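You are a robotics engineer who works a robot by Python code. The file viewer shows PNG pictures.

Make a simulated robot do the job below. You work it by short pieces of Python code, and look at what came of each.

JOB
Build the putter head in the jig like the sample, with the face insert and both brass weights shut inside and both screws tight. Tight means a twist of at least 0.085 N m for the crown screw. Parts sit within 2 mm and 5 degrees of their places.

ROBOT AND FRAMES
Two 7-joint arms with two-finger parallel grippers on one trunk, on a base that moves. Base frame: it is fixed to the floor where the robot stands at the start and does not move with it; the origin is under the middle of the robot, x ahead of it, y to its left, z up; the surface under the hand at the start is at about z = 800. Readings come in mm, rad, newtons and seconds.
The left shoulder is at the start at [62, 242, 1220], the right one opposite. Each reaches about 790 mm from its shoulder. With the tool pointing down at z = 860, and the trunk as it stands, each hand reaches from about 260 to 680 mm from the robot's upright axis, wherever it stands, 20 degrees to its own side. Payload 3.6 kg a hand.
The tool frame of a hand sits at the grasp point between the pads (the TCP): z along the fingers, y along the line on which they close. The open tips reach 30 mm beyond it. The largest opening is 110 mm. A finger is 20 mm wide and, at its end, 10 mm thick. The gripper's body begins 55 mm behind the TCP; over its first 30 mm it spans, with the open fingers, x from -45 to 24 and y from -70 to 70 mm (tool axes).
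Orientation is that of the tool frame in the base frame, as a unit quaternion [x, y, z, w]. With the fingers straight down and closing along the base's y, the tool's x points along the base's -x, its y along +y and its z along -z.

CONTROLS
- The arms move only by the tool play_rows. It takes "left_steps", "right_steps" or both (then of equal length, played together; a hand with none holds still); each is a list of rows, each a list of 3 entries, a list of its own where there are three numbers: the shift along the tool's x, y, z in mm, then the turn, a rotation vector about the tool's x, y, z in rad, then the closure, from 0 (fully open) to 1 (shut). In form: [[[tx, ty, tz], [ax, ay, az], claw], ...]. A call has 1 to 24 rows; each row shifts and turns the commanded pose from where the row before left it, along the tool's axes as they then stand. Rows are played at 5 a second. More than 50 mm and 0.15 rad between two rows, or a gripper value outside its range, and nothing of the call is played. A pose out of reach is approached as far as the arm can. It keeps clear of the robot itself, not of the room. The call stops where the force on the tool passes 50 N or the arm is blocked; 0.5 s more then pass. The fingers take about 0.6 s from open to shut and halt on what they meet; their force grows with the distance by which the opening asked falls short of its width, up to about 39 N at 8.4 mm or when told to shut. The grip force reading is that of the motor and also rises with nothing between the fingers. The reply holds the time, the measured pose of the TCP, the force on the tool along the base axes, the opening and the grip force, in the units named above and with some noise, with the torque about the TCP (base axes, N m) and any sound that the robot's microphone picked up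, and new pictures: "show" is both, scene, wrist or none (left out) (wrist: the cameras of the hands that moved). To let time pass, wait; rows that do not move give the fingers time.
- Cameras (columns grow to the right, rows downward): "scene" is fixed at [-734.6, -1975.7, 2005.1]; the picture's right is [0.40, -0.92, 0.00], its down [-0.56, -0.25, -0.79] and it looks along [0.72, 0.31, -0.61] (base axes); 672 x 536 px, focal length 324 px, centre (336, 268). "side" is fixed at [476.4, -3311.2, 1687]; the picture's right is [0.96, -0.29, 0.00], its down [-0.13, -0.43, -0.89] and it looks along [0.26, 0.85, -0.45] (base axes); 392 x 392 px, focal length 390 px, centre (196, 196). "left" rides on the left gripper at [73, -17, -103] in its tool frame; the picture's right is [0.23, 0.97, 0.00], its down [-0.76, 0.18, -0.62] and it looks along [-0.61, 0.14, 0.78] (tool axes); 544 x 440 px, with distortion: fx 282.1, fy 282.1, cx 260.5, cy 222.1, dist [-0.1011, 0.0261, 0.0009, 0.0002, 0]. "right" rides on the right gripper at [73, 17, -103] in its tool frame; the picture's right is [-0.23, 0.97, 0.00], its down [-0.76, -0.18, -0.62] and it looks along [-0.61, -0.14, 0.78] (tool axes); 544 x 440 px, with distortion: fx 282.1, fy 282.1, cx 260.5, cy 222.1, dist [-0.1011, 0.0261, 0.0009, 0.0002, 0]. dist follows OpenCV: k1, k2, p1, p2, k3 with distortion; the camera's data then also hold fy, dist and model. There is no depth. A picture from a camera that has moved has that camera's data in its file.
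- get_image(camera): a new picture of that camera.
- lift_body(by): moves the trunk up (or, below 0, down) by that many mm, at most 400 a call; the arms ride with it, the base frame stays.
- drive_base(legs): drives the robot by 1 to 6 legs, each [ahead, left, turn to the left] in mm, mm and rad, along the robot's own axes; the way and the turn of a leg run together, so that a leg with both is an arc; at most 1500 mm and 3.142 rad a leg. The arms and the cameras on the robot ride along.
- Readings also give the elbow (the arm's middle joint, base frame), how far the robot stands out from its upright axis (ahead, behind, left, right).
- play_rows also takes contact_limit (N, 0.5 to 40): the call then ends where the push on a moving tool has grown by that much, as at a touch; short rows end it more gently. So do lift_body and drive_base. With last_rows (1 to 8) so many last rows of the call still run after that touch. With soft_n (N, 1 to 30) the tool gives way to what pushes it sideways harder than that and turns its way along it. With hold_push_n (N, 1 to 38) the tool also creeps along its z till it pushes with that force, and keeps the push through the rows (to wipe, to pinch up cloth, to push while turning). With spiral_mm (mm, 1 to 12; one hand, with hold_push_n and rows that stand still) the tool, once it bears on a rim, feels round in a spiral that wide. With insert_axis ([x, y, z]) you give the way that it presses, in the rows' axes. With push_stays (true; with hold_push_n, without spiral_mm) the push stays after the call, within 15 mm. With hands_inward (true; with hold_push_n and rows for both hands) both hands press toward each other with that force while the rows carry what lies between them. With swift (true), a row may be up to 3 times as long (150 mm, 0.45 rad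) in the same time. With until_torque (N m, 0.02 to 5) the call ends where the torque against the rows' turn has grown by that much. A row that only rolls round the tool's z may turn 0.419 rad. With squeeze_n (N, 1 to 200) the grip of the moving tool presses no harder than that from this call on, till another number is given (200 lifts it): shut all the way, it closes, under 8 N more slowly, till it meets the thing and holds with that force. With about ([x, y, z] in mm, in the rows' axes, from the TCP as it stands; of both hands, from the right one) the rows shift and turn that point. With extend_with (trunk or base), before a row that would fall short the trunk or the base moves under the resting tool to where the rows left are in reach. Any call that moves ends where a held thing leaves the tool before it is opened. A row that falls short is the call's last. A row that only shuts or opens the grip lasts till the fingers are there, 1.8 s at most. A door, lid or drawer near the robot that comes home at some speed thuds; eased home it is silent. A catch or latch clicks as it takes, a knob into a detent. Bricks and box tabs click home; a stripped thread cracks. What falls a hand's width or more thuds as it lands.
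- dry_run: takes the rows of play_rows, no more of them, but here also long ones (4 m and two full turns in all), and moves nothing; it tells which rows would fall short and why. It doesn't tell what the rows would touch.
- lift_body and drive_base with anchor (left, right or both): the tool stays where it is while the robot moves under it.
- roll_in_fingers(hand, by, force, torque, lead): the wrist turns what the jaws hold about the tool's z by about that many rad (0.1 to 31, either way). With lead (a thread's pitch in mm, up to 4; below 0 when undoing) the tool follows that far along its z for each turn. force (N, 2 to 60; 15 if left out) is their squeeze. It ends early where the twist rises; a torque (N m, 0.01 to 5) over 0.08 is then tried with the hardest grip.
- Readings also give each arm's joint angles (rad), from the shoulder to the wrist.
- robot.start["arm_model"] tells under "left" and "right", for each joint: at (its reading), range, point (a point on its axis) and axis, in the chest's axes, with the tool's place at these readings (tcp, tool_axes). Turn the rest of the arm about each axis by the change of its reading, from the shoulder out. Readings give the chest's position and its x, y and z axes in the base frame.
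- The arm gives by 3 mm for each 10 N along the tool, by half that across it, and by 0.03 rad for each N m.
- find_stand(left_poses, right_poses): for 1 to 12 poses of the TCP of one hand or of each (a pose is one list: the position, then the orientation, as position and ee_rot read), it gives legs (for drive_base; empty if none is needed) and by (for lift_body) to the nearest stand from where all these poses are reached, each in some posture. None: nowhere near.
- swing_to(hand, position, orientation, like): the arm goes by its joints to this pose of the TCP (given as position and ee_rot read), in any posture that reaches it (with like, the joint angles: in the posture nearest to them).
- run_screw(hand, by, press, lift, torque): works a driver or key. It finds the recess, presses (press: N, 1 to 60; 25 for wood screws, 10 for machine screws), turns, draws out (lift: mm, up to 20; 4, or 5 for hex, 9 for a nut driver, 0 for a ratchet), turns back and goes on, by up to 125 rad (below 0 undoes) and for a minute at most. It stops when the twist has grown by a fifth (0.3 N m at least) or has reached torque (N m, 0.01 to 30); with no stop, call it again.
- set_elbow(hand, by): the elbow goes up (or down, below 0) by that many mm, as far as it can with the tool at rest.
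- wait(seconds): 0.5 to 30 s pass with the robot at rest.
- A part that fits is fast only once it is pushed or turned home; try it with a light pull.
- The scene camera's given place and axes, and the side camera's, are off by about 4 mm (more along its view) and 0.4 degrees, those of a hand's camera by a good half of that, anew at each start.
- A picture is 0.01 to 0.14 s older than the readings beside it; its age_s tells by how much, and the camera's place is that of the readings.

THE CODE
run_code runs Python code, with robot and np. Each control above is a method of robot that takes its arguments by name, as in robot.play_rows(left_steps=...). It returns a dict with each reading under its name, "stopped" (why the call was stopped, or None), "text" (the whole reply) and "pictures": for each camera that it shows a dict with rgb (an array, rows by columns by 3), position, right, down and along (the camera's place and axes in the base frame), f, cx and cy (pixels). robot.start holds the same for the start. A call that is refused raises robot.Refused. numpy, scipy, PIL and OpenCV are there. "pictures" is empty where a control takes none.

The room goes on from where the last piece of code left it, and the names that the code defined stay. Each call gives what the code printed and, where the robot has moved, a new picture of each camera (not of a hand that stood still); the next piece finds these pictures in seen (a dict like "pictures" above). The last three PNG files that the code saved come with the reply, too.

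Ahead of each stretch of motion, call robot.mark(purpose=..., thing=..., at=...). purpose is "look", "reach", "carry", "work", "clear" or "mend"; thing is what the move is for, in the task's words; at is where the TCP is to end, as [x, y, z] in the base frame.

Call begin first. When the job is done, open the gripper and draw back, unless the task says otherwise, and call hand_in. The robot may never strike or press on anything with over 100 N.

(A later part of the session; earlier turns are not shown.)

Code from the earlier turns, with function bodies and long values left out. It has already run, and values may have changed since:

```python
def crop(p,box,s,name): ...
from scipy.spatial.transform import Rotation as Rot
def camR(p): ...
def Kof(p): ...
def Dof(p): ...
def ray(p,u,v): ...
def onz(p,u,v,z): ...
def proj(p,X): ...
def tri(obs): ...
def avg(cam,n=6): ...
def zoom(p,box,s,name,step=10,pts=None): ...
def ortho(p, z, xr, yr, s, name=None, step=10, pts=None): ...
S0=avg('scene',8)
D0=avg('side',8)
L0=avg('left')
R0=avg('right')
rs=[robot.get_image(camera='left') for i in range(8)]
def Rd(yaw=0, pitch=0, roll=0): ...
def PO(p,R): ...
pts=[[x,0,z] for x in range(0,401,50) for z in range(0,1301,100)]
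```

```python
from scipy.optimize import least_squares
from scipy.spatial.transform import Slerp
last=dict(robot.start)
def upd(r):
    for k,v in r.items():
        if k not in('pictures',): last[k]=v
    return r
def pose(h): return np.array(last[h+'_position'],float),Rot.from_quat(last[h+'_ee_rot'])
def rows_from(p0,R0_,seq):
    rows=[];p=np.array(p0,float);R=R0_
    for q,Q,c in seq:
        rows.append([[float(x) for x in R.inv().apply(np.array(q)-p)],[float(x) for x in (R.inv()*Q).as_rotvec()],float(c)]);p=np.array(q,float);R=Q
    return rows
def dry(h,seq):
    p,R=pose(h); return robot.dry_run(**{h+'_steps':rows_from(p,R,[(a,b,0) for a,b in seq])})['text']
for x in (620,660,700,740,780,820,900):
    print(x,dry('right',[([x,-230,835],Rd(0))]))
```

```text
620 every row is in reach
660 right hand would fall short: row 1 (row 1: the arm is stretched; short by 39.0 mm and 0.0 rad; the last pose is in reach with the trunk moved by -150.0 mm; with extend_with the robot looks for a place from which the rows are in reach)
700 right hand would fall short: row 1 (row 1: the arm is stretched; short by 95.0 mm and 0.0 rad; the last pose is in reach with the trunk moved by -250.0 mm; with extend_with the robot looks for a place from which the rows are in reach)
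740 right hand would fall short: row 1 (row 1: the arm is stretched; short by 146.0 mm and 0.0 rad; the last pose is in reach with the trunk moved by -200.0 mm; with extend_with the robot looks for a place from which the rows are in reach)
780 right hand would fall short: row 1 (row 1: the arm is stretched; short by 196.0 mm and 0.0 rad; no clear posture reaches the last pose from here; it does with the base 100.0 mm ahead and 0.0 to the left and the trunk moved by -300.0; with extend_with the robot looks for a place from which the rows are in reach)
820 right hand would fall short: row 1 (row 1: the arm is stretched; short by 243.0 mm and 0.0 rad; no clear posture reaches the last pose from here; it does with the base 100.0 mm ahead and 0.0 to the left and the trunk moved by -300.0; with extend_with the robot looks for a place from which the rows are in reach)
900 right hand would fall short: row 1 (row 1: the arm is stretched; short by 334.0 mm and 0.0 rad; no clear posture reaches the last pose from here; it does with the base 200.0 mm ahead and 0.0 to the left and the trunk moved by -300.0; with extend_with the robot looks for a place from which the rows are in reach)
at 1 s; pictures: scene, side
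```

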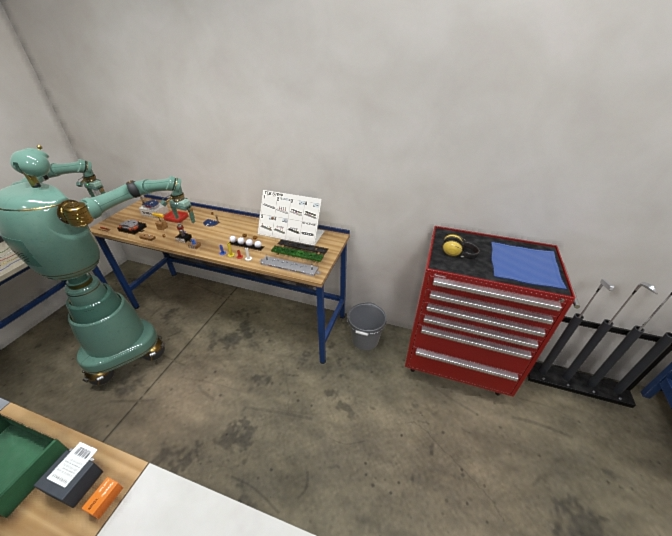

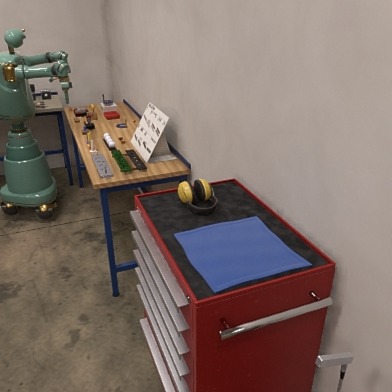

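```python
print('leg',onz(S0,136.5,307,0),onz(L0,317,44,0),onz(L0,347,24,0))
print('wheels',onz(S0,155.5,350,60),onz(S0,97,375,60))
AM=robot.start['arm_model']
def fk(h,q,cp,cR):
    m=AM[h];R=Rot.identity();t=np.zeros(3);pts=[]
    for i in range(7):
        a=np.array(m['axis'][i]);p=np.array(m['point'][i]);pts.append(R.apply(p)+t)
        Ri=Rot.from_rotvec(a/np.linalg.norm(a)*(q[i]-m['at'][i]));ti=p-Ri.apply(p)
        t=R.apply(ti)+t;R=R*Ri
    T=Rot.from_matrix(np.array(m['tool_axes']).T)
    return cR.apply(R.apply(m['tcp'])+t)+cp,cR*R*T,[cR.apply(x)+cp for x in pts]
def chest(): return np.array(last['chest position']),Rot.from_matrix(np.array(last['chest axes']).T)
cp0,cR0=chest()
print(fk('left',last['left_joint angles'],cp0,cR0)[0],fk('left',last['left_joint angles'],cp0,cR0)[1].as_quat())
def ik(h,p,R,cp,cR,q0):
    lo,hi=np.array(AM[h]['range']).T
    def f(q):
        a,b,_=fk(h,q,cp,cR); return np.r_[a-p,200*(R.inv()*b).as_rotvec(),0.5*(q-q0)]
    s=least_squares(f,np.clip(q0,lo+.02,hi-.02),bounds=(lo+.01,hi-.01)); return s.x,np.linalg.norm(s.fun[:6])
def follow(h,seq,cp,cR,q=None):
    q=np.array(last[h+'_joint angles']) if q is None else q
    p,R,_=fk(h,q,cp,cR)
    for n,p1,R1 in seq:
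        sl=Slerp([0,1],Rot.concatenate([R,R1]))
        for s in np.linspace(0,1,5)[1:]: q,e=ik(h,p+(np.array(p1)-p)*s,sl(s),cp,cR,q)
        print(h,n,q.round(2),round(e,1),'elbow',fk(h,q,cp,cR)[2][3].round());p=np.array(p1,float);R=R1
    return q
B=Rot.from_euler('z',0.17);cp=B.apply(cp0)+[165,-40,0];cR=B*cR0
follow('left',[('ins',[410,290,845],Rd(4)),('ins',[410,290,845],Rd(-86)),('slot',[465,120,870],Rd(-86))],cp,cR)
follow('right',[('w2',[890,-240,835],Rd(4,20)),('pk',[515,100,870],Rd(60,20)),('w1',[510,-158,835],Rd(30)),('crown',[805,-372,860],Rd(-45)),('mid',[650,-100,1000],Rd(45)),('crown',[478,165,900],Rd(135))],cp,cR)
```

```text
leg [425.27757168 424.36155338   0.        ] [399.94259803 388.71661604   0.        ] [311.79340793 471.80034452   0.        ]
wheels [ 123.43091964 -152.48146972   60.        ] [-192.74770126   46.41619412   60.        ]
[ 414.98864062  182.45144595 1081.18440079] [9.87771588e-05 9.99999930e-01 2.88742091e-05 3.60318773e-04]
left ins [ 1.01  1.21 -1.56  2.29  1.41 -1.52  1.51] 0.0 elbow [ 243.  504. 1135.]
left ins [ 1.06  1.21 -1.61  2.29  1.4  -1.5  -0.06] 0.0 elbow [ 246.  505. 1139.]
left slot [ 1.22  0.6  -1.66  2.16  1.62 -1.81  0.49] 0.0 elbow [ 399.  400. 1095.]
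right w2 [ 1.26 -0.11  1.25  0.5   1.81  1.15  2.5 ] 0.0 elbow [ 550. -214. 1098.]
right pk [ 0.16 -0.39 -0.61  1.81  2.19  2.14  2.06] 0.0 elbow [ 278. -129.  939.]
right w1 [ 0.12  0.25 -0.41  2.18  2.11  2.85  2.05] 0.0 elbow [ 303. -328.  915.]
right crown [0.99 0.21 0.41 0.81 2.25 2.08 2.95] 0.0 elbow [ 525. -300. 1045.]
right mid [ 1.03  0.42 -0.81  1.81  2.85  2.85  2.24] 8.7 elbow [ 527. -332. 1057.]
right crown [ 0.89 -0.3  -1.2   1.39  2.85  2.43  1.39] 0.0 elbow [ 453. -115. 1020.]
at 1 s; pictures: none, as the robot has not moved
```

```python
robot.mark(purpose='reach',thing='putter parts on the bench',at=[547,214,1081])
r=upd(robot.drive_base(legs=[[165,-50,0.17]]));print(r['text'])
L1=avg('left');R1=avg('right')
zoom(L1,(60,100,260,260),6,'a.png');zoom(R1,(240,90,480,250),5,'b.png')
```

```text
t: 3.3
left_position: [548.0, 214.3, 1081.5]
left_ee_rot: [-0.085, 0.996, 0.0, 0.0]
left_wrist_force: [0.2, 0.2, 0.0]
left_moment: [-0.02, 0.02, 0.01]
left_width: 109.9
left_grasp_force: 0.1
left_joint angles: [1.719, 0.799, -1.436, 2.051, 2.379, -2.1, 1.976]
left_elbow: [389.4, 454.3, 1235.1]
right_position: [668.7, -492.6, 1097.0]
right_ee_rot: [-0.085, 0.996, 0.0, 0.0]
right_wrist_force: [-0.7, 0.6, -0.1]
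right_moment: [0.0, 0.02, 0.03]
right_width: 109.7
right_grasp_force: 0.1
right_joint angles: [1.679, -0.047, 1.349, 1.583, 0.771, 2.246, 0.803]
right_elbow: [582.9, -225.2, 1226.3]
trunk travel left (down, up): [-336.0, 427.0]
robot x, y, heading: [168.9, -37.9, 0.168]
stands out: [475.0, 324.0, 510.0, 605.0]
chest position: [211.6, -28.4, 1222.9]
chest axes: [[0.9787, 0.1682, -0.1177], [-0.1694, 0.9856, 0.0003], [0.1161, 0.0197, 0.993]]
at 3 s; pictures: scene, right, left, side, a.png, b.png
```

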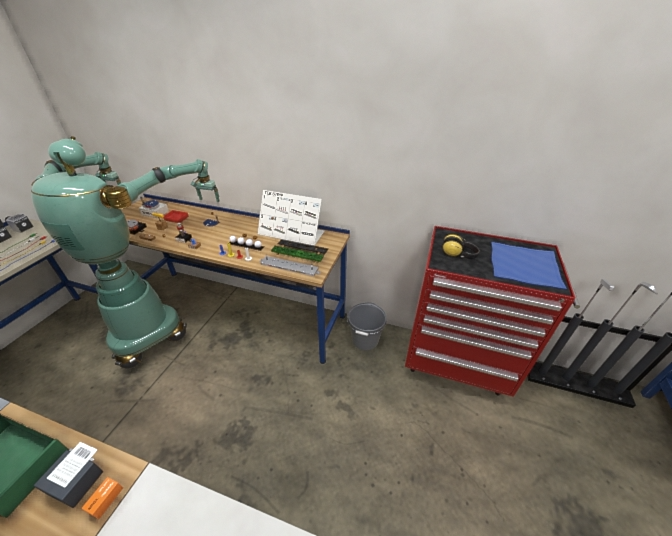

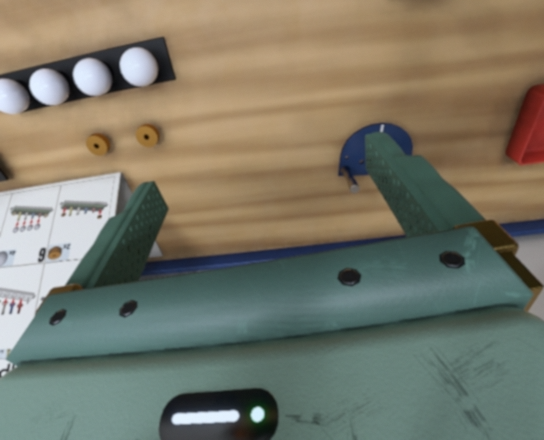

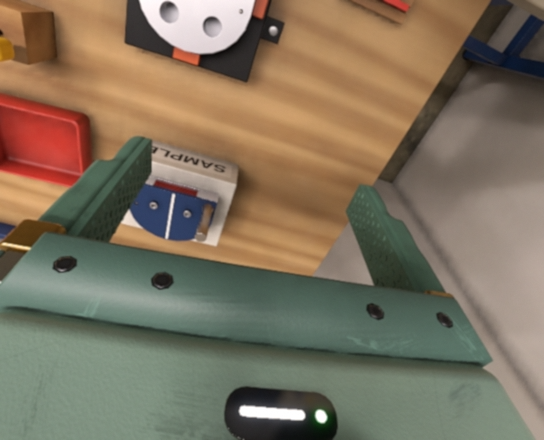

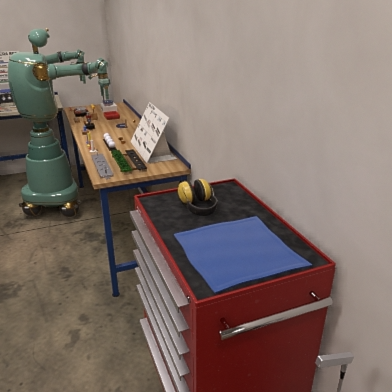

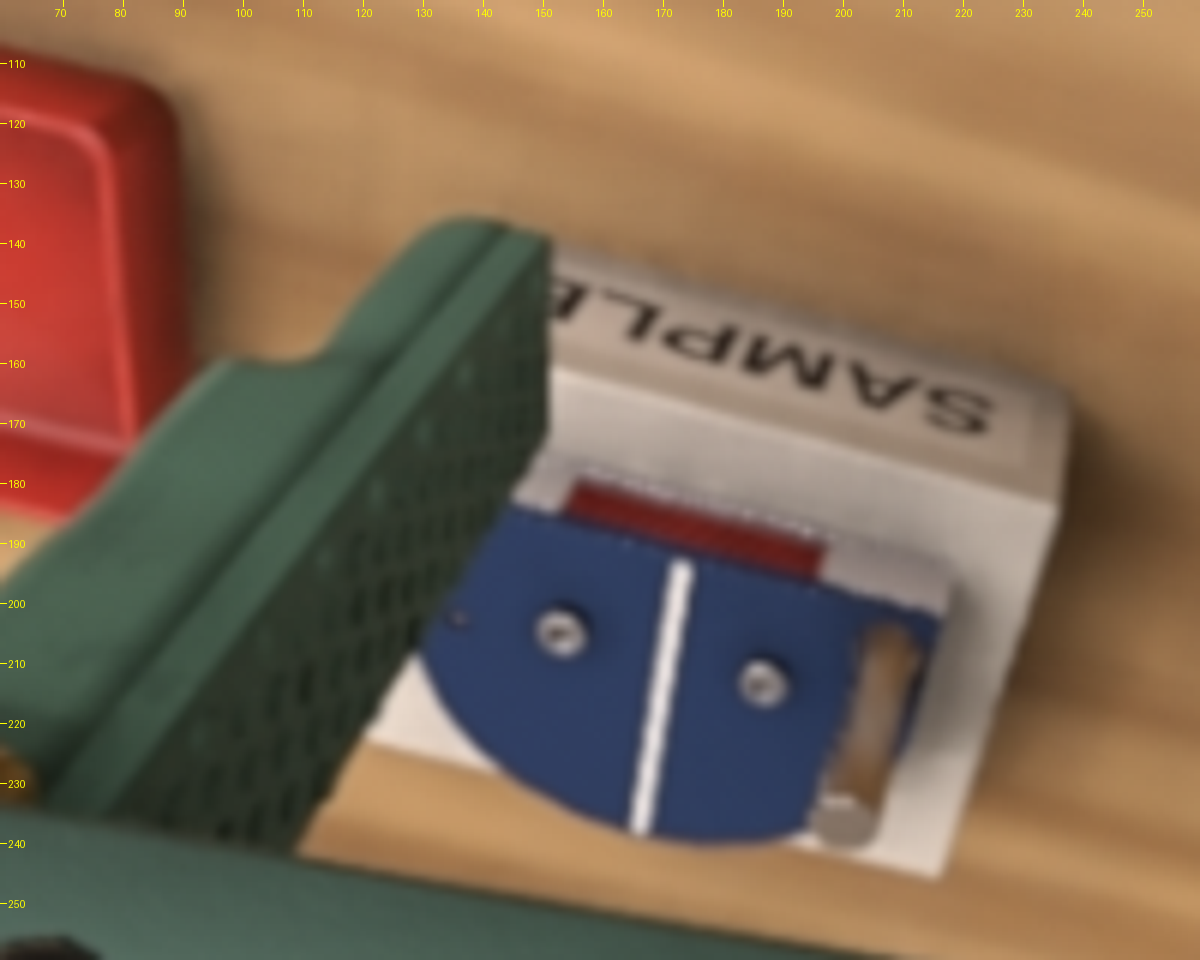

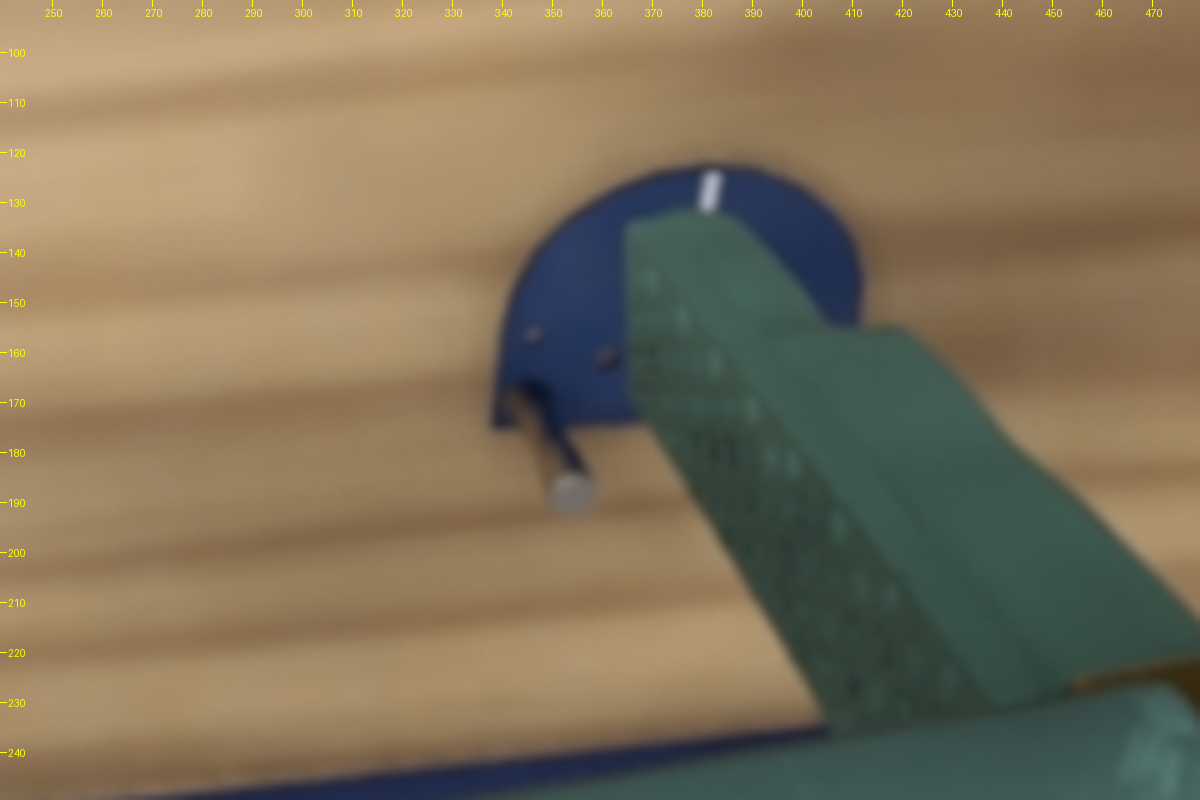

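```python
zoom(L1,(120,0,290,90),8,'a.png');zoom(L1,(340,0,430,35),12,'b.png');zoom(L0,(305,75,390,125),14,'c.png')
```

```text
at 3 s; pictures: a.png, b.png, c.png
```

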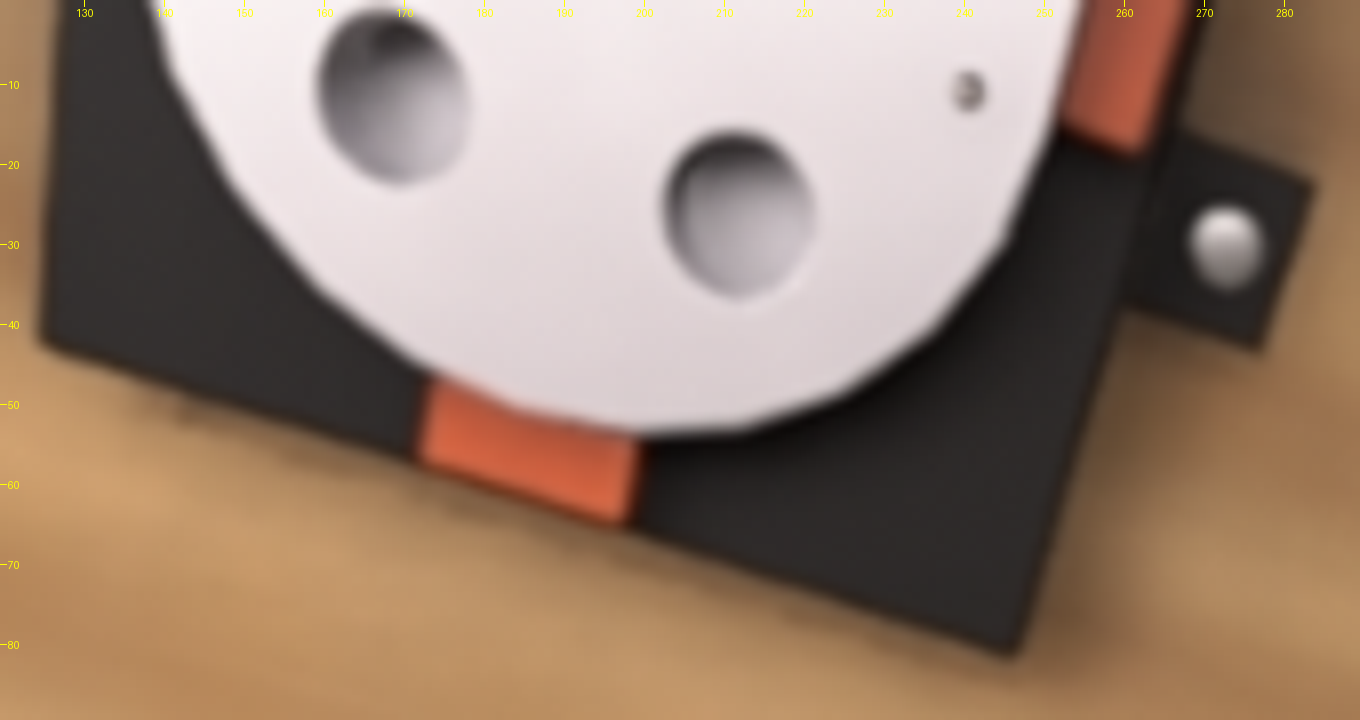

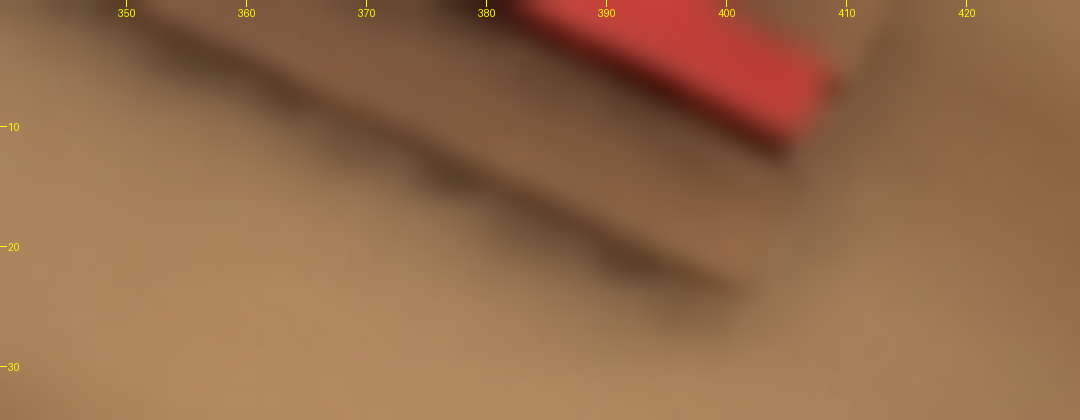

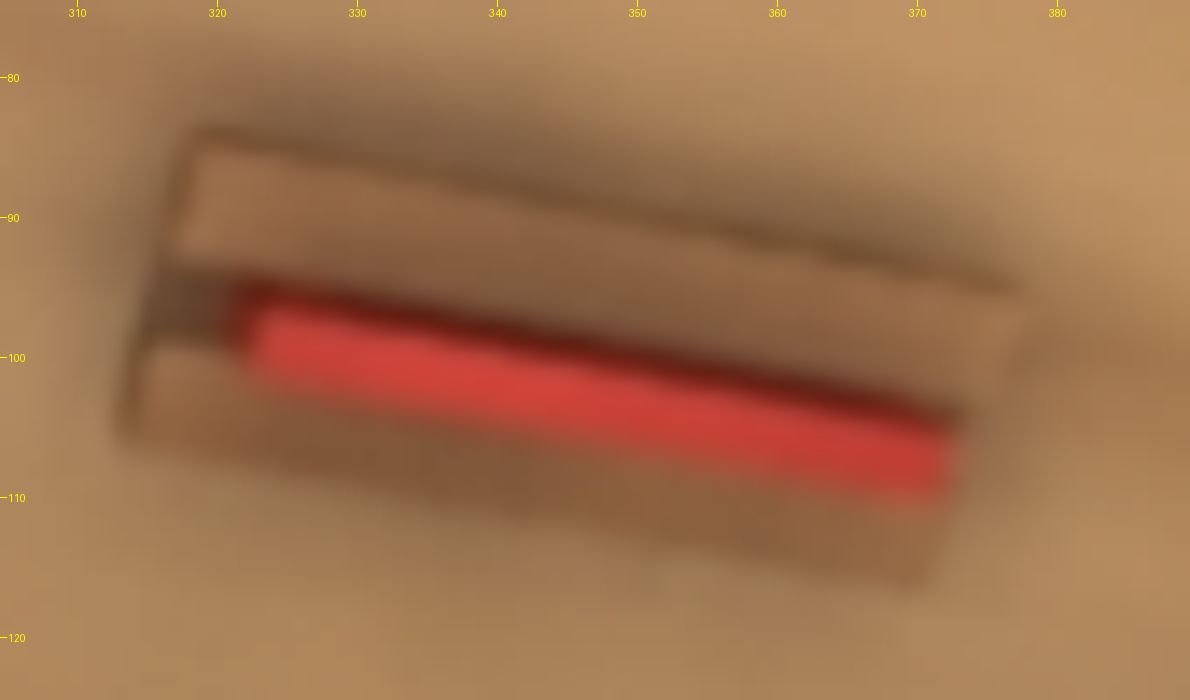

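```python
print('pkR',tri([(L0,180.8,151.7),(L1,168.6,11.3)]))
print('pkL',tri([(L0,214.9,156.0),(L1,211.8,26.1)]))
print('pinL',tri([(L0,235.2,143.7),(L1,240.5,10.8)]))
print('jig corner',tri([(L0,249,182),(L1,246.5,81.8)]))
print('bolt',tri([(L0,263.8,139.6),(L1,272.8,30.3)]))
print('ear',tri([(L0,269.3,146.8),(L1,277,43.5)]))
print('ins',tri([(L0,371.7,110.4),(L1,405,11.3)]),tri([(L0,372.9,105.3),(L1,409,5.5)]))
print('rail',tri([(L0,370.3,116.6),(L1,401,23.3)]))
for z in (816,820,824): print([onz(L0,u,v,z).round(1) for u,v in[(323.2,96.3),(322.3,101.5),(371.7,110.4),(372.9,105.3)]])
def toolpts(h,pts,P=None):
    p,R=P or pose(h); return p+R.apply(np.array(pts,float))
fp=[[x,y,z] for x in(-10,10) for y in(-55,55) for z in (30,20,10,0)]
zoom(L1,(90,120,200,230),8,'a.png',pts=toolpts('left',fp));zoom(L1,(320,170,430,280),8,'b.png',pts=toolpts('left',fp))
```

```text
pkR (array([513. , 100.7, 850. ]), [0.9, 0.9])
pkL (array([509.6, 144.5, 849.9]), [1.1, 1.1])
pinL (array([486.2, 166.8, 852.9]), [1.0, 1.0])
jig corner (array([551.5, 197.2, 826.1]), [1.4, 1.4])
bolt (array([491. , 205. , 807.3]), [1.3, 1.3])
ear (array([501.8, 215.6, 802.1]), [1.2, 1.2])
ins (array([414.6, 328.1, 820.2]), [0.7, 0.7]) (array([408.4, 328.1, 819.1]), [1.6, 1.6])
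rail (array([424.4, 334.4, 811.2]), [1.1, 1.1])
[array([414.6, 261.7, 816. ]), array([420.9, 262.8, 816. ]), array([415.5, 329.2, 816. ]), array([409.1, 327.8, 816. ])]
[array([413.8, 260.7, 820. ]), array([420.1, 261.7, 820. ]), array([414.7, 327.4, 820. ]), array([408.3, 326.1, 820. ])]
[array([413. , 259.6, 824. ]), array([419.2, 260.7, 824. ]), array([413.9, 325.6, 824. ]), array([407.6, 324.3, 824. ])]
at 3 s; pictures: a.png, b.png
```

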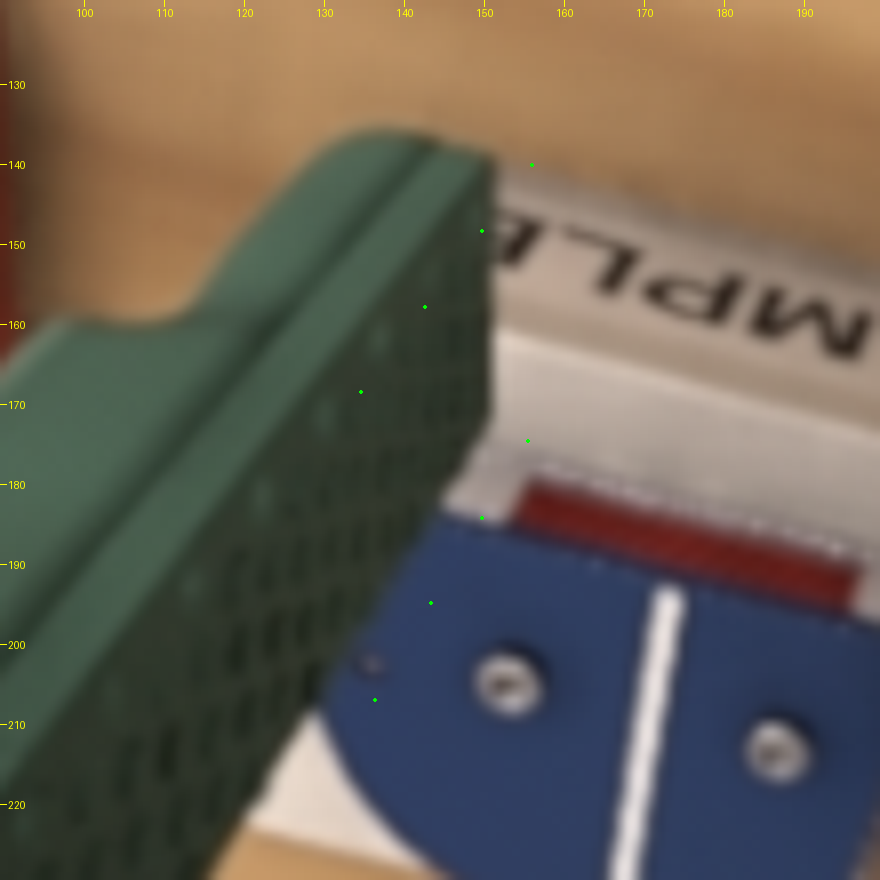

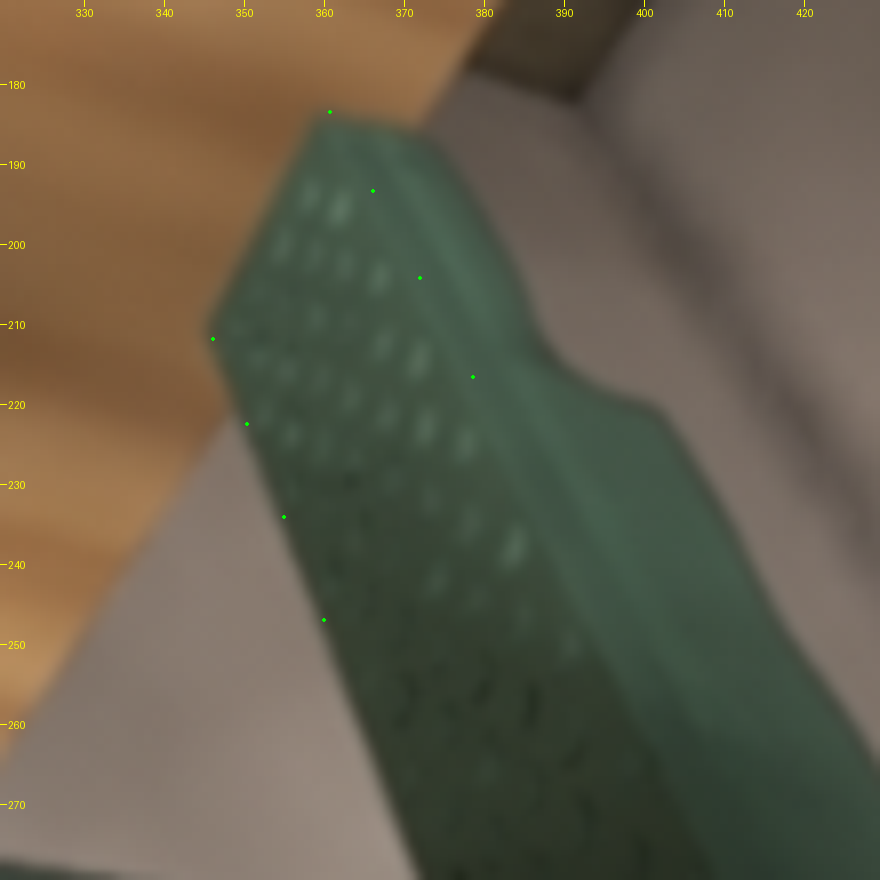

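```python
def camtool(pic,p,q):
    R=Rot.from_quat(q); return R.inv().apply(pic['position']-np.array(p)).round(2),(R.inv().as_matrix()@camR(pic)).T.round(4)
print(camtool(L0,robot.start['left_position'],robot.start['left_ee_rot']),camtool(L1,last['left_position'],last['left_ee_rot']))
print(camtool(R0,robot.start['right_position'],robot.start['right_ee_rot']),camtool(R1,last['right_position'],last['right_ee_rot']))
print(last['left_ee_rot'])
from scipy.interpolate import PchipInterpolator
claw={'left':0.,'right':0.}
cmd={h:pose(h) for h in claw}
def W(mm): return float(np.clip(1-mm/110,0,1))
def plan(h,wps,v=40,w=0.12,c=None,n=None,cspan=(0,1)):
    # smooth path through waypoints [(p,R),...] from the commanded pose
    p0,Q0=cmd[h];ps=np.array([p0]+[np.array(a,float) for a,b in wps]);Rs=[Q0]
    for a,b in wps: Rs.append(b if b is not None else Rs[-1])
    d=[max(np.linalg.norm(ps[i+1]-ps[i])/v,(Rs[i].inv()*Rs[i+1]).magnitude()/w,1e-3) for i in range(len(wps))]
    t=np.r_[0,np.cumsum(d)];f=PchipInterpolator(t,ps);sl=Slerp(t,Rot.concatenate(Rs))
    N=n or max(1,int(np.ceil(t[-1]))+(2 if t[-1]>1.5 else 0))
    c0=claw[h];c1=c0 if c is None else c
    while True:
        wt=np.ones(N)
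        if N>=4: wt[[0,-1]]=.35;wt[[1,-2]]=.75
        s=np.minimum(np.cumsum(wt)/wt.sum(),1)
        seq=[(f(x*t[-1]),sl(min(x*t[-1],t[-1])),c0+(c1-c0)*np.clip((x-cspan[0])/(cspan[1]-cspan[0]),0,1)) for x in s]
        rows=rows_from(p0,Q0,seq)
        if all(np.linalg.norm(a)<49 and np.linalg.norm(b)<.148 for a,b,_ in rows): return rows,seq
        N+=1
def rep(r,hs):
    print('t',r['t'],'stopped',r['stopped'],{k:v for k,v in r.items() if k not in robot.start})
    for h in hs:
        p,R=pose(h)
        print(h,'p',p,'err',(p-cmd[h][0]).round(1),'rot err',np.degrees((R*cmd[h][1].inv()).as_rotvec()).round(2),'F',r[h+'_wrist_force'],'M',r[h+'_moment'],'w',r[h+'_width'],'g',r[h+'_grasp_force'],'q',r[h+'_joint angles'],'elb',r[h+'_elbow'])
def play(plans,**kw):
    N=max(len(v[0]) for v in plans.values())
    for h,(rows,seq) in plans.items():
        while len(rows)<N: rows.append([[0,0,0],[0,0,0],rows[-1][2]]);seq.append(seq[-1])
    k=int(np.ceil(N/24));m=int(np.ceil(N/k))
    for i in range(0,N,m):
        r=upd(robot.play_rows(**{h+'_steps':v[0][i:i+m] for h,v in plans.items()},**kw))
        for h,(rows,seq) in plans.items():
            e=seq[min(i+m,N)-1];cmd[h]=(np.array(e[0]),e[1]);claw[h]=e[2]
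        if r['stopped']: break
    rep(r,plans)
    if r['stopped']:
        for h in plans: cmd[h]=(pose(h)[0],cmd[h][1] if (pose(h)[1]*cmd[h][1].inv()).magnitude()<.02 else pose(h)[1])
    return r
def go(h,wps,v=40,w=0.12,c=None,cspan=(0,1),**kw): return play({h:plan(h,wps,v,w,c,cspan=cspan)},**kw)
def chk(h,wps,**k):
    rows,_=plan(h,wps,**k)
    if len(rows)>24: rows=rows_from(*cmd[h],[_[i] for i in np.linspace(0,len(_)-1,24).round().astype(int)])
    print(h,len(_),robot.dry_run(**{h+'_steps':rows})['text'])
def grip(h,c,n=1,**kw): return play({h:([[[0,0,0],[0,0,0],c] for i in range(n)],[(cmd[h][0],cmd[h][1],c)]*n)},**kw)
def mark(pu,th,at): robot.mark(purpose=pu,thing=th,at=[float(x) for x in at])
wp=[([414,294,890],Rd(-85.5))]
chk('left',wp)
mark('reach','face insert',[414,294,842])
r=go('left',wp,c=W(30))
L2=avg('left');L2['pose']=pose('left');L2['w']=last['left_width']
zoom(L2,(170,60,350,230),6,'a.png')
```

```text
(array([  72.9,  -16.5, -102.5]), array([[ 0.2259,  0.9742,  0.0023],
       [-0.7615,  0.1782, -0.6232],
       [-0.6075,  0.139 ,  0.782 ]])) (array([  73.98,  -16.6 , -102.8 ]), array([[ 2.277e-01,  9.737e-01, -3.000e-04],
       [-7.617e-01,  1.779e-01, -6.231e-01],
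       [-6.066e-01,  1.422e-01,  7.821e-01]]))
(array([  71.9 ,   17.9 , -100.96]), array([[-2.271e-01,  9.738e-01, -6.000e-04],
       [-7.608e-01, -1.777e-01, -6.242e-01],
       [-6.081e-01, -1.414e-01,  7.812e-01]])) (array([  74.01,   17.49, -101.5 ]), array([[-2.266e-01,  9.740e-01,  5.000e-04],
       [-7.614e-01, -1.769e-01, -6.237e-01],
       [-6.074e-01, -1.418e-01,  7.817e-01]]))
[-0.085, 0.996, 0.0, 0.0]
left 16 every row is in reach
t 7.3 stopped None {"left joints allow a turn about the tool's z of": [2.967, -2.967]}
left p [413.6 293.6 889.6] err [-0.4 -0.4 -0.4] rot err [-0.25  0.23  0.12] F [-0.4, -0.3, 0.2] M [-0.04, -0.04, 0.02] w 29.2 g 0.2 q [0.841, 1.248, -1.227, 2.384, 1.59, -1.726, -0.009] elb [228.8, 509.4, 1132.6]
at 7 s; pictures: scene, left, side, a.png
```

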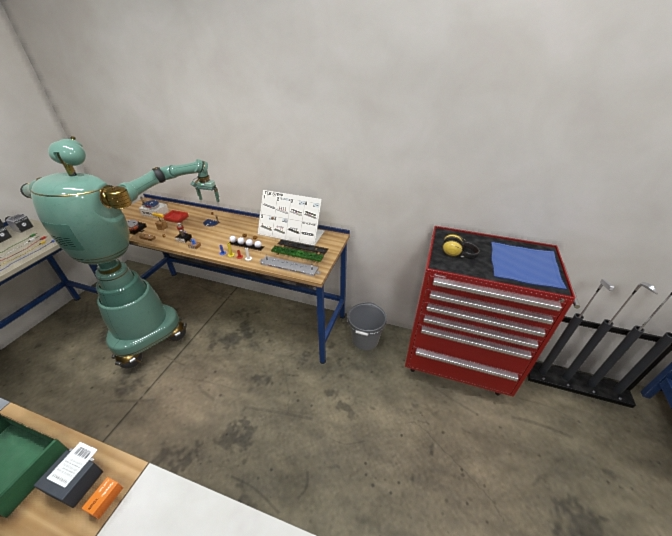

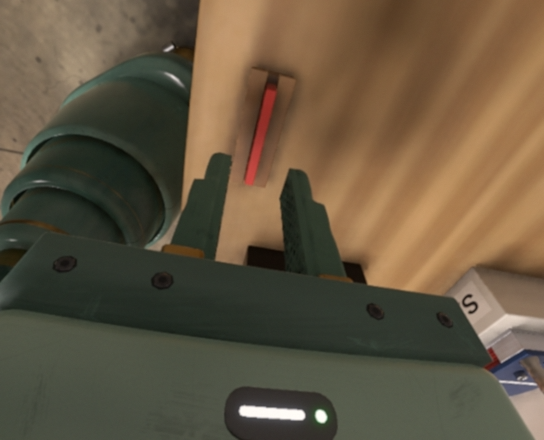

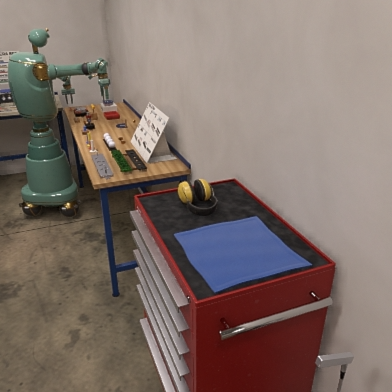

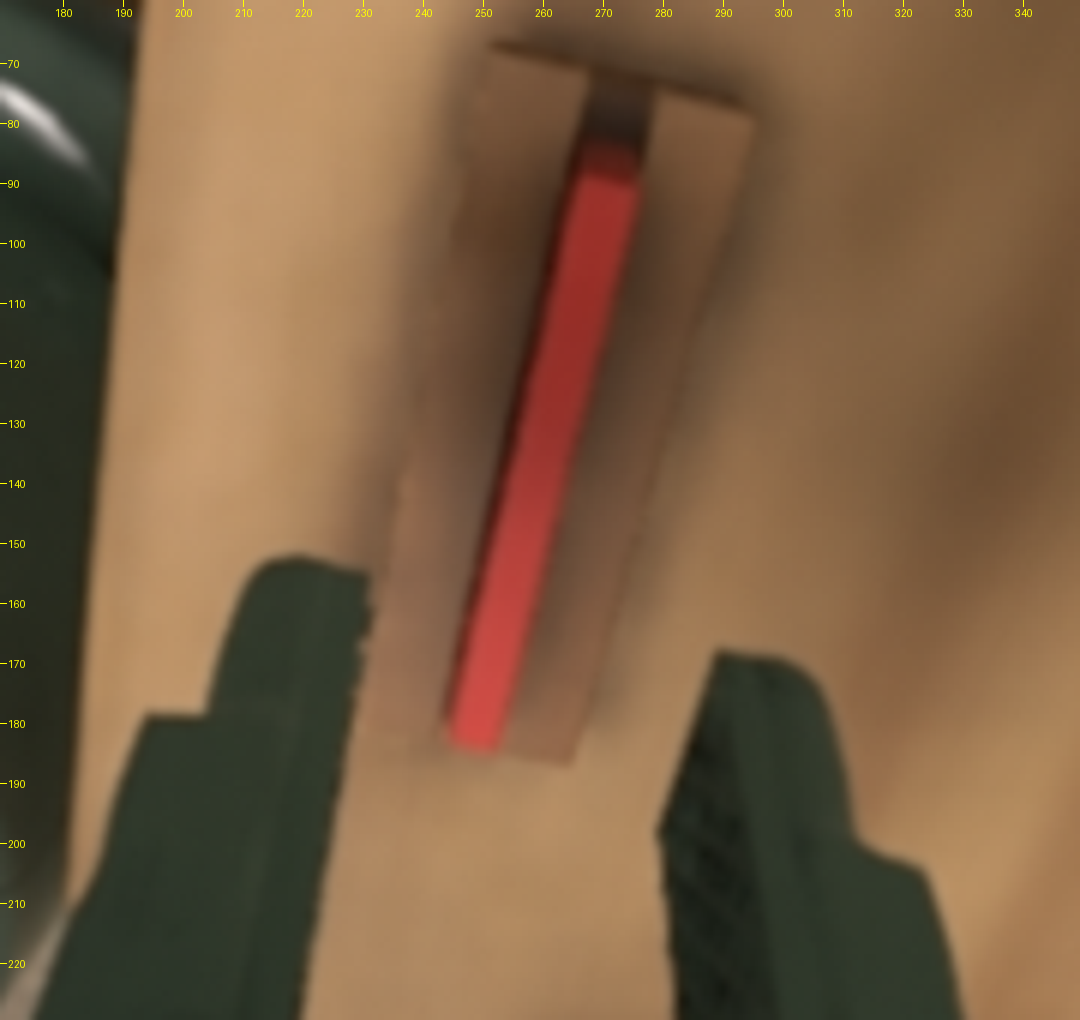

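```python
pairs={'left':[(L0,robot.start['left_position'],robot.start['left_ee_rot']),(L1,[548.0,214.3,1081.5],[-0.085,0.996,0,0]),(L2,last['left_position'],last['left_ee_rot'])],
 'right':[(R0,robot.start['right_position'],robot.start['right_ee_rot']),(R1,[668.7,-492.6,1097.0],[-0.085,0.996,0,0]),(avg('right',1),last['right_position'],last['right_ee_rot'])]}
MT={}
def setmount(h):
    s=-1 if h=='left' else 1
    ts=[camtool(*x)[0] for x in pairs[h]]+[[73,17*s,-103]]*3
    Rm=Rot.from_matrix([camtool(*x)[1].T for x in pairs[h]]).mean()
    MT[h]=(np.mean(ts,0),Rm)
for h in pairs: setmount(h);print(h,[camtool(*x)[0] for x in pairs[h]],MT[h][0],MT[h][1].as_matrix().T.round(4))
def tpose(h,pic):
    R=Rot.from_matrix(camR(pic))*MT[h][1].inv(); return pic['position']-R.apply(MT[h][0]),R
CAL={'left':np.zeros(6),'right':np.zeros(6)}
def cor(h,pic,d=None):
    d=CAL[h] if d is None else d
    p,R=tpose(h,pic);q=dict(pic);q['position']=p+R.apply(MT[h][0]+d[:3])
    M=(R*Rot.from_rotvec(d[3:])*MT[h][1]).as_matrix();q['right'],q['down'],q['along']=M.T;return q
OBS={}  # name -> [(hand,pic,u,v)]
FING=[] # hand,pic,sx,sy,width,u,v
def ob(h,pic,**k):
    for n,(u,v) in k.items(): OBS.setdefault(n,[]).append((h,pic,u,v))
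ob('left',L0,pkR=(180.8,151.7),pkL=(214.9,156.0),jc=(249,182),bolt=(263.8,139.6),ear=(269.3,146.8),i1=(371.7,110.4),i2=(372.9,105.3),i3=(323.2,96.3),i4=(322.3,101.5),r1=(370.3,116.6),r2=(378,95.8),r4=(314,106.7))
ob('left',L1,pkR=(168.6,11.3),pkL=(211.8,26.1),jc=(246.5,81.8),bolt=(272.8,30.3),ear=(277,43.5),i1=(405,11.3),i2=(409,5.5),r1=(401,23.3))
ob('left',L2,i1=(276.2,90.3),i2=(266.4,88),i3=(244,183.2),i4=(252.2,185),r1=(295.5,79),r2=(250.7,68),r4=(265,187))
FING+=[('left',L1,1,-1,109.9,151.3,138.7),('left',L1,-1,-1,109.9,151,172),('left',L1,1,1,109.9,359.3,183.5),('left',L1,-1,1,109.9,345,211),('left',L2,1,-1,29.2,231.3,155),('left',L2,1,1,29.2,289,167.5),('left',L2,-1,1,29.2,278.7,198)]
PT={}
def ba(verbose=True):
    global FG
    names=[n for n in OBS if len(OBS[n])>1]
    x0=np.r_[CAL['left'],CAL['right'],0,0,0,np.concatenate([tri([(p,u,v) for h,p,u,v in OBS[n]])[0] for n in names])]
    sig=np.array([2.3,2.3,3,.004,.004,.004])
    def f(x):
        d={'left':x[:6],'right':x[6:12]};cache={}
        def C(h,p):
            if id(p) not in cache: cache[id(p)]=cor(h,p,d[h])
            return cache[id(p)]
        e=[x[:6]/sig,x[6:12]/sig,x[12:15]/[.7,.7,.7]]
        for h,p,sx,sy,w,u,v in FING:
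            e.append((proj(C(h,p),toolpts(h,[sx*(10+x[12]),sy*(w/2+x[13]),30+x[14]],tpose(h,p)))[0]-[u,v])/.6)
        for i,n in enumerate(names):
            for h,p,u,v in OBS[n]: e.append((proj(C(h,p),x[15+3*i:18+3*i])[0]-[u,v])/.4)
        return np.concatenate(e)
    s=least_squares(f,x0,x_scale='jac',loss='soft_l1',f_scale=2);x=s.x
    CAL['left']=x[:6];CAL['right']=x[6:12];FG=x[12:15]
    sd=np.sqrt(np.diag(np.linalg.inv(s.jac.T@s.jac)))
    print('L',x[:3].round(2),np.degrees(x[3:6]).round(2),'R',x[6:9].round(2),np.degrees(x[9:12]).round(2),'fing',FG.round(2),'rms',np.sqrt(np.mean(s.fun**2)).round(2),'sd',sd[:3].round(2),sd[6:9].round(2))
    print('fing res',(s.fun[15:15+2*len(FING)]*.6).round(1))
    for i,n in enumerate(names):
        PT[n]=x[15+3*i:18+3*i]
        if verbose is True or (verbose and n in verbose): print(n,PT[n].round(1),sd[15+3*i:18+3*i].round(1),[round(float(np.linalg.norm(proj(cor(h,p),PT[n])[0]-[u,v])),1) for h,p,u,v in OBS[n]])
ba();print(tpose('left',L2)[0],(tpose('left',L2)[1]*Rd(0).inv()).as_euler('xyz',degrees=True))
```

```text
left [array([  72.9,  -16.5, -102.5]), array([  73.98,  -16.6 , -102.8 ]), array([  72.91,  -16.5 , -103.73])] [  73.13166667  -16.76666667 -103.005     ] [[ 2.270e-01  9.739e-01  7.000e-04]
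 [-7.618e-01  1.780e-01 -6.229e-01]
 [-6.068e-01  1.408e-01  7.823e-01]]
right [array([  71.9 ,   17.9 , -100.96]), array([  74.01,   17.49, -101.5 ]), array([  74.1 ,   17.51, -101.5 ])] [  73.16833333   17.31666667 -102.16      ] [[-2.268e-01  9.739e-01  2.000e-04]
 [-7.612e-01 -1.771e-01 -6.239e-01]
 [-6.076e-01 -1.417e-01  7.815e-01]]
L [0.32 0.23 1.4 ] [-0.31 -0.23 -0.8 ] R [-0. -0.  0.] [ 0.  0. -0.] fing [-0.34  0.52 -0.08] rms 0.65 sd [0.56 0.51 0.87] [2.3 2.3 3. ]
fing res [ 0.1 -0.8 -0.2 -0.3 -0.1  0.6 -0.3  0.5  0.6 -0.   0.1  0.2  0.1 -0.3]
pkR [514.5 104.7 850. ] [0.6 0.8 1.9] [0.2, 0.1]
pkL [510.6 148.2 849.9] [0.6 0.7 2. ] [0.3, 0.2]
jc [551.6 201.5 826.7] [0.9 0.8 2.5] [0.4, 0.3]
bolt [491.3 208.5 807.5] [0.5 0.8 2.3] [0.4, 0.3]
ear [502.  219.2 802.5] [0.6 0.8 2.4] [0.3, 0.2]
i1 [413.3 329.9 820.6] [0.2 0.4 1.5] [0.2, 0.1, 0.1]
i2 [407.4 329.4 821.1] [0.2 0.4 1.6] [0.7, 0.6, 0.1]
i3 [413.6 263.7 819.8] [0.3 0.6 1.4] [0.1, 0.1]
i4 [419.5 264.7 820.7] [0.3 0.6 1.4] [0.0, 0.0]
r1 [423.2 337.5 809.8] [0.3 0.4 1.7] [0.4, 0.4, 0.2]
r2 [396.  334.8 809.4] [0.3 0.4 1.8] [0.1, 0.1]
r4 [430.9 259.6 809.8] [0.3 0.7 1.5] [0.0, 0.0]
[413.94694178 293.47511795 890.28328575] [ -0.22583697  -0.19818171 -85.36378171]
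at 7 s; pictures: none, as the robot has not moved
```

```python
L0['stand']=0;R0['stand']=0
ODO=np.zeros(3)
def cor(h,pic,d=None,odo=None):
    d=CAL[h] if d is None else d;odo=ODO if odo is None else odo
    p,R=tpose(h,pic)
    if pic.get('stand',1)==0:
        B=Rot.from_euler('z',odo[2]);p=B.apply(p)+[odo[0],odo[1],0];R=B*R
    q=dict(pic);q['position']=p+R.apply(MT[h][0]+d[:3])
    M=(R*Rot.from_rotvec(d[3:])*MT[h][1]).as_matrix();q['right'],q['down'],q['along']=M.T;return q
def ba(verbose=True,so=1.):
    global FG,ODO
    names=[n for n in OBS if len(OBS[n])>1]
    x0=np.r_[CAL['left'],CAL['right'],0,0,0,ODO,np.concatenate([tri([(p,u,v) for h,p,u,v in OBS[n]])[0] for n in names])]
    sig=np.array([2.3,2.3,3,.004,.004,.004]);K=18
    def f(x):
        d={'left':x[:6],'right':x[6:12]};cache={}
        def C(h,p):
            if id(p) not in cache: cache[id(p)]=cor(h,p,d[h],x[15:18])
            return cache[id(p)]
        e=[x[:6]/sig,x[6:12]/sig,x[12:15]/[.7,.7,.7],x[15:18]/[2.5,2.5,.005]/so]
        for h,p,sx,sy,w,u,v in FING:
            e.append((proj(C(h,p),toolpts(h,[sx*(10+x[12]),sy*(w/2+x[13]),30+x[14]],tpose(h,p)))[0]-[u,v])/.6)
        for i,n in enumerate(names):
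            for h,p,u,v in OBS[n]: e.append((proj(C(h,p),x[K+3*i:K+3+3*i])[0]-[u,v])/.4)
        return np.concatenate(e)
    s=least_squares(f,x0,x_scale='jac',loss='soft_l1',f_scale=3);x=s.x
    CAL['left']=x[:6];CAL['right']=x[6:12];FG=x[12:15];ODO=x[15:18]
    sd=np.sqrt(np.diag(np.linalg.inv(s.jac.T@s.jac)))
    print('L',x[:3].round(2),np.degrees(x[3:6]).round(2),'R',x[6:9].round(2),np.degrees(x[9:12]).round(2),'fing',FG.round(2),'odo',ODO.round(4),'cost',round(2*s.cost,1),len(s.fun)-len(x),'sd',sd[:3].round(2),sd[6:9].round(2))
    print('fing res',(s.fun[K:K+2*len(FING)]*.6).round(1))
    for i,n in enumerate(names):
        PT[n]=x[K+3*i:K+3+3*i]
        if verbose is True or (verbose and n in verbose): print(n,PT[n].round(1),sd[K+3*i:K+3+3*i].round(1),[round(float(np.linalg.norm(proj(cor(h,p),PT[n])[0]-[u,v])),1) for h,p,u,v in OBS[n]])
ba(False,.01);ba()
```

```text
L [0.33 0.29 1.37] [-0.3  -0.22 -0.78] R [-0. -0. -0.] [ 0. -0. -0.] fing [-0.34  0.53 -0.08] odo [-0.0007  0.0065  0.    ] cost 32.0 32 sd [0.54 0.48 0.86] [2.3 2.3 3. ]
fing res [ 0.1 -0.7 -0.2 -0.2 -0.1  0.6 -0.3  0.5  0.6 -0.   0.1  0.2  0.1 -0.3]
L [0.26 1.76 0.78] [-0.01 -0.04 -0.23] R [-0. -0. -0.] [ 0.  0. -0.] fing [-0.31  0.59 -0.04] odo [1.3050e-01 1.3412e+00 1.0000e-03] cost 12.0 32 sd [0.61 0.59 0.88] [2.3 2.3 3. ]
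fing res [-0.  -0.   0.   0.5 -0.  -0.1  0.   0.1  0.   0.1 -0.2 -0.1  0.2 -0.4]
pkR [512.6 104.2 851.2] [0.7 1.  2.4] [0.2, 0.2]
pkL [509.2 147.7 850.7] [0.7 0.8 2.3] [0.1, 0.1]
jc [550.8 200.5 826.6] [1.  0.8 2.7] [0.1, 0.1]
bolt [490.4 207.9 807.8] [0.6 0.8 2.6] [0.1, 0.1]
ear [501.2 218.6 802.6] [0.7 0.8 2.7] [0.0, 0.0]
i1 [413.6 330.2 820.5] [0.2 0.4 1.7] [0.4, 0.3, 0.1]
i2 [407.7 329.7 821. ] [0.2 0.4 1.7] [0.6, 0.5, 0.1]
i3 [413.2 264.2 820.4] [0.3 0.7 1.4] [0.1, 0.0]
i4 [419.  265.1 821.2] [0.3 0.7 1.4] [0.1, 0.1]
r1 [423.6 337.7 809.5] [0.3 0.4 1.8] [0.3, 0.4, 0.2]
r2 [396.3 335.3 809.6] [0.3 0.4 2. ] [0.1, 0.1]
r4 [430.4 259.9 810.1] [0.3 0.7 1.5] [0.0, 0.0]
at 7 s; pictures: none, as the robot has not moved
```

```python
def snap(h,n=6):
    p=avg(h,n);p['w']=last[h+'_width'];pairs[h].append((p,last[h+'_position'],last[h+'_ee_rot']))
    a,R=tpose(h,p);print('tcp by cam',a.round(2),'minus cmd',(a-cmd[h][0]).round(2),'rot err',np.degrees((R*cmd[h][1].inv()).as_rotvec()).round(2));return p
mark('reach','face insert',[413.4,297.7,843])
r=go('left',[([413.4,297.7,843],Rd(-85.3))],v=20,c=W(16))
r=grip('left',1,squeeze_n=20)
L3=snap('left');zoom(L3,(190,50,340,230),6,'a.png')
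```

```text
t 8.9 stopped None {"left joints allow a turn about the tool's z of": [2.793, -2.967]}
left p [412.3 296.6 841.5] err [-1.1 -1.1 -1.5] rot err [ 0.01 -0.16 -0.08] F [-1.1, -0.8, -0.4] M [-0.02, -0.06, -0.03] w 15.0 g 0.1 q [0.74, 1.206, -1.262, 2.286, 1.414, -1.607, -0.082] elb [228.1, 506.4, 1113.9]
t 10.1 stopped None {'left_mean force': [0.22, -0.02, 0.71], 'right_mean force': [-0.04, 0.09, -0.11], "left joints allow a turn about the tool's z of": [2.793, -2.967]}
left p [412.6 296.7 841.9] err [-0.8 -1.  -1.1] rot err [ 0.01 -0.16 -0.08] F [1.0, 0.3, 1.9] M [-0.02, 0.01, 0.02] w 5.0 g 20.5 q [0.74, 1.206, -1.262, 2.285, 1.415, -1.607, -0.082] elb [228.9, 505.3, 1114.6]
tcp by cam [411.94 297.02 842.83] minus cmd [-1.46 -0.68 -0.17] rot err [ 0.   -0.09 -0.18]
at 10 s; pictures: scene, left, side, a.png
```

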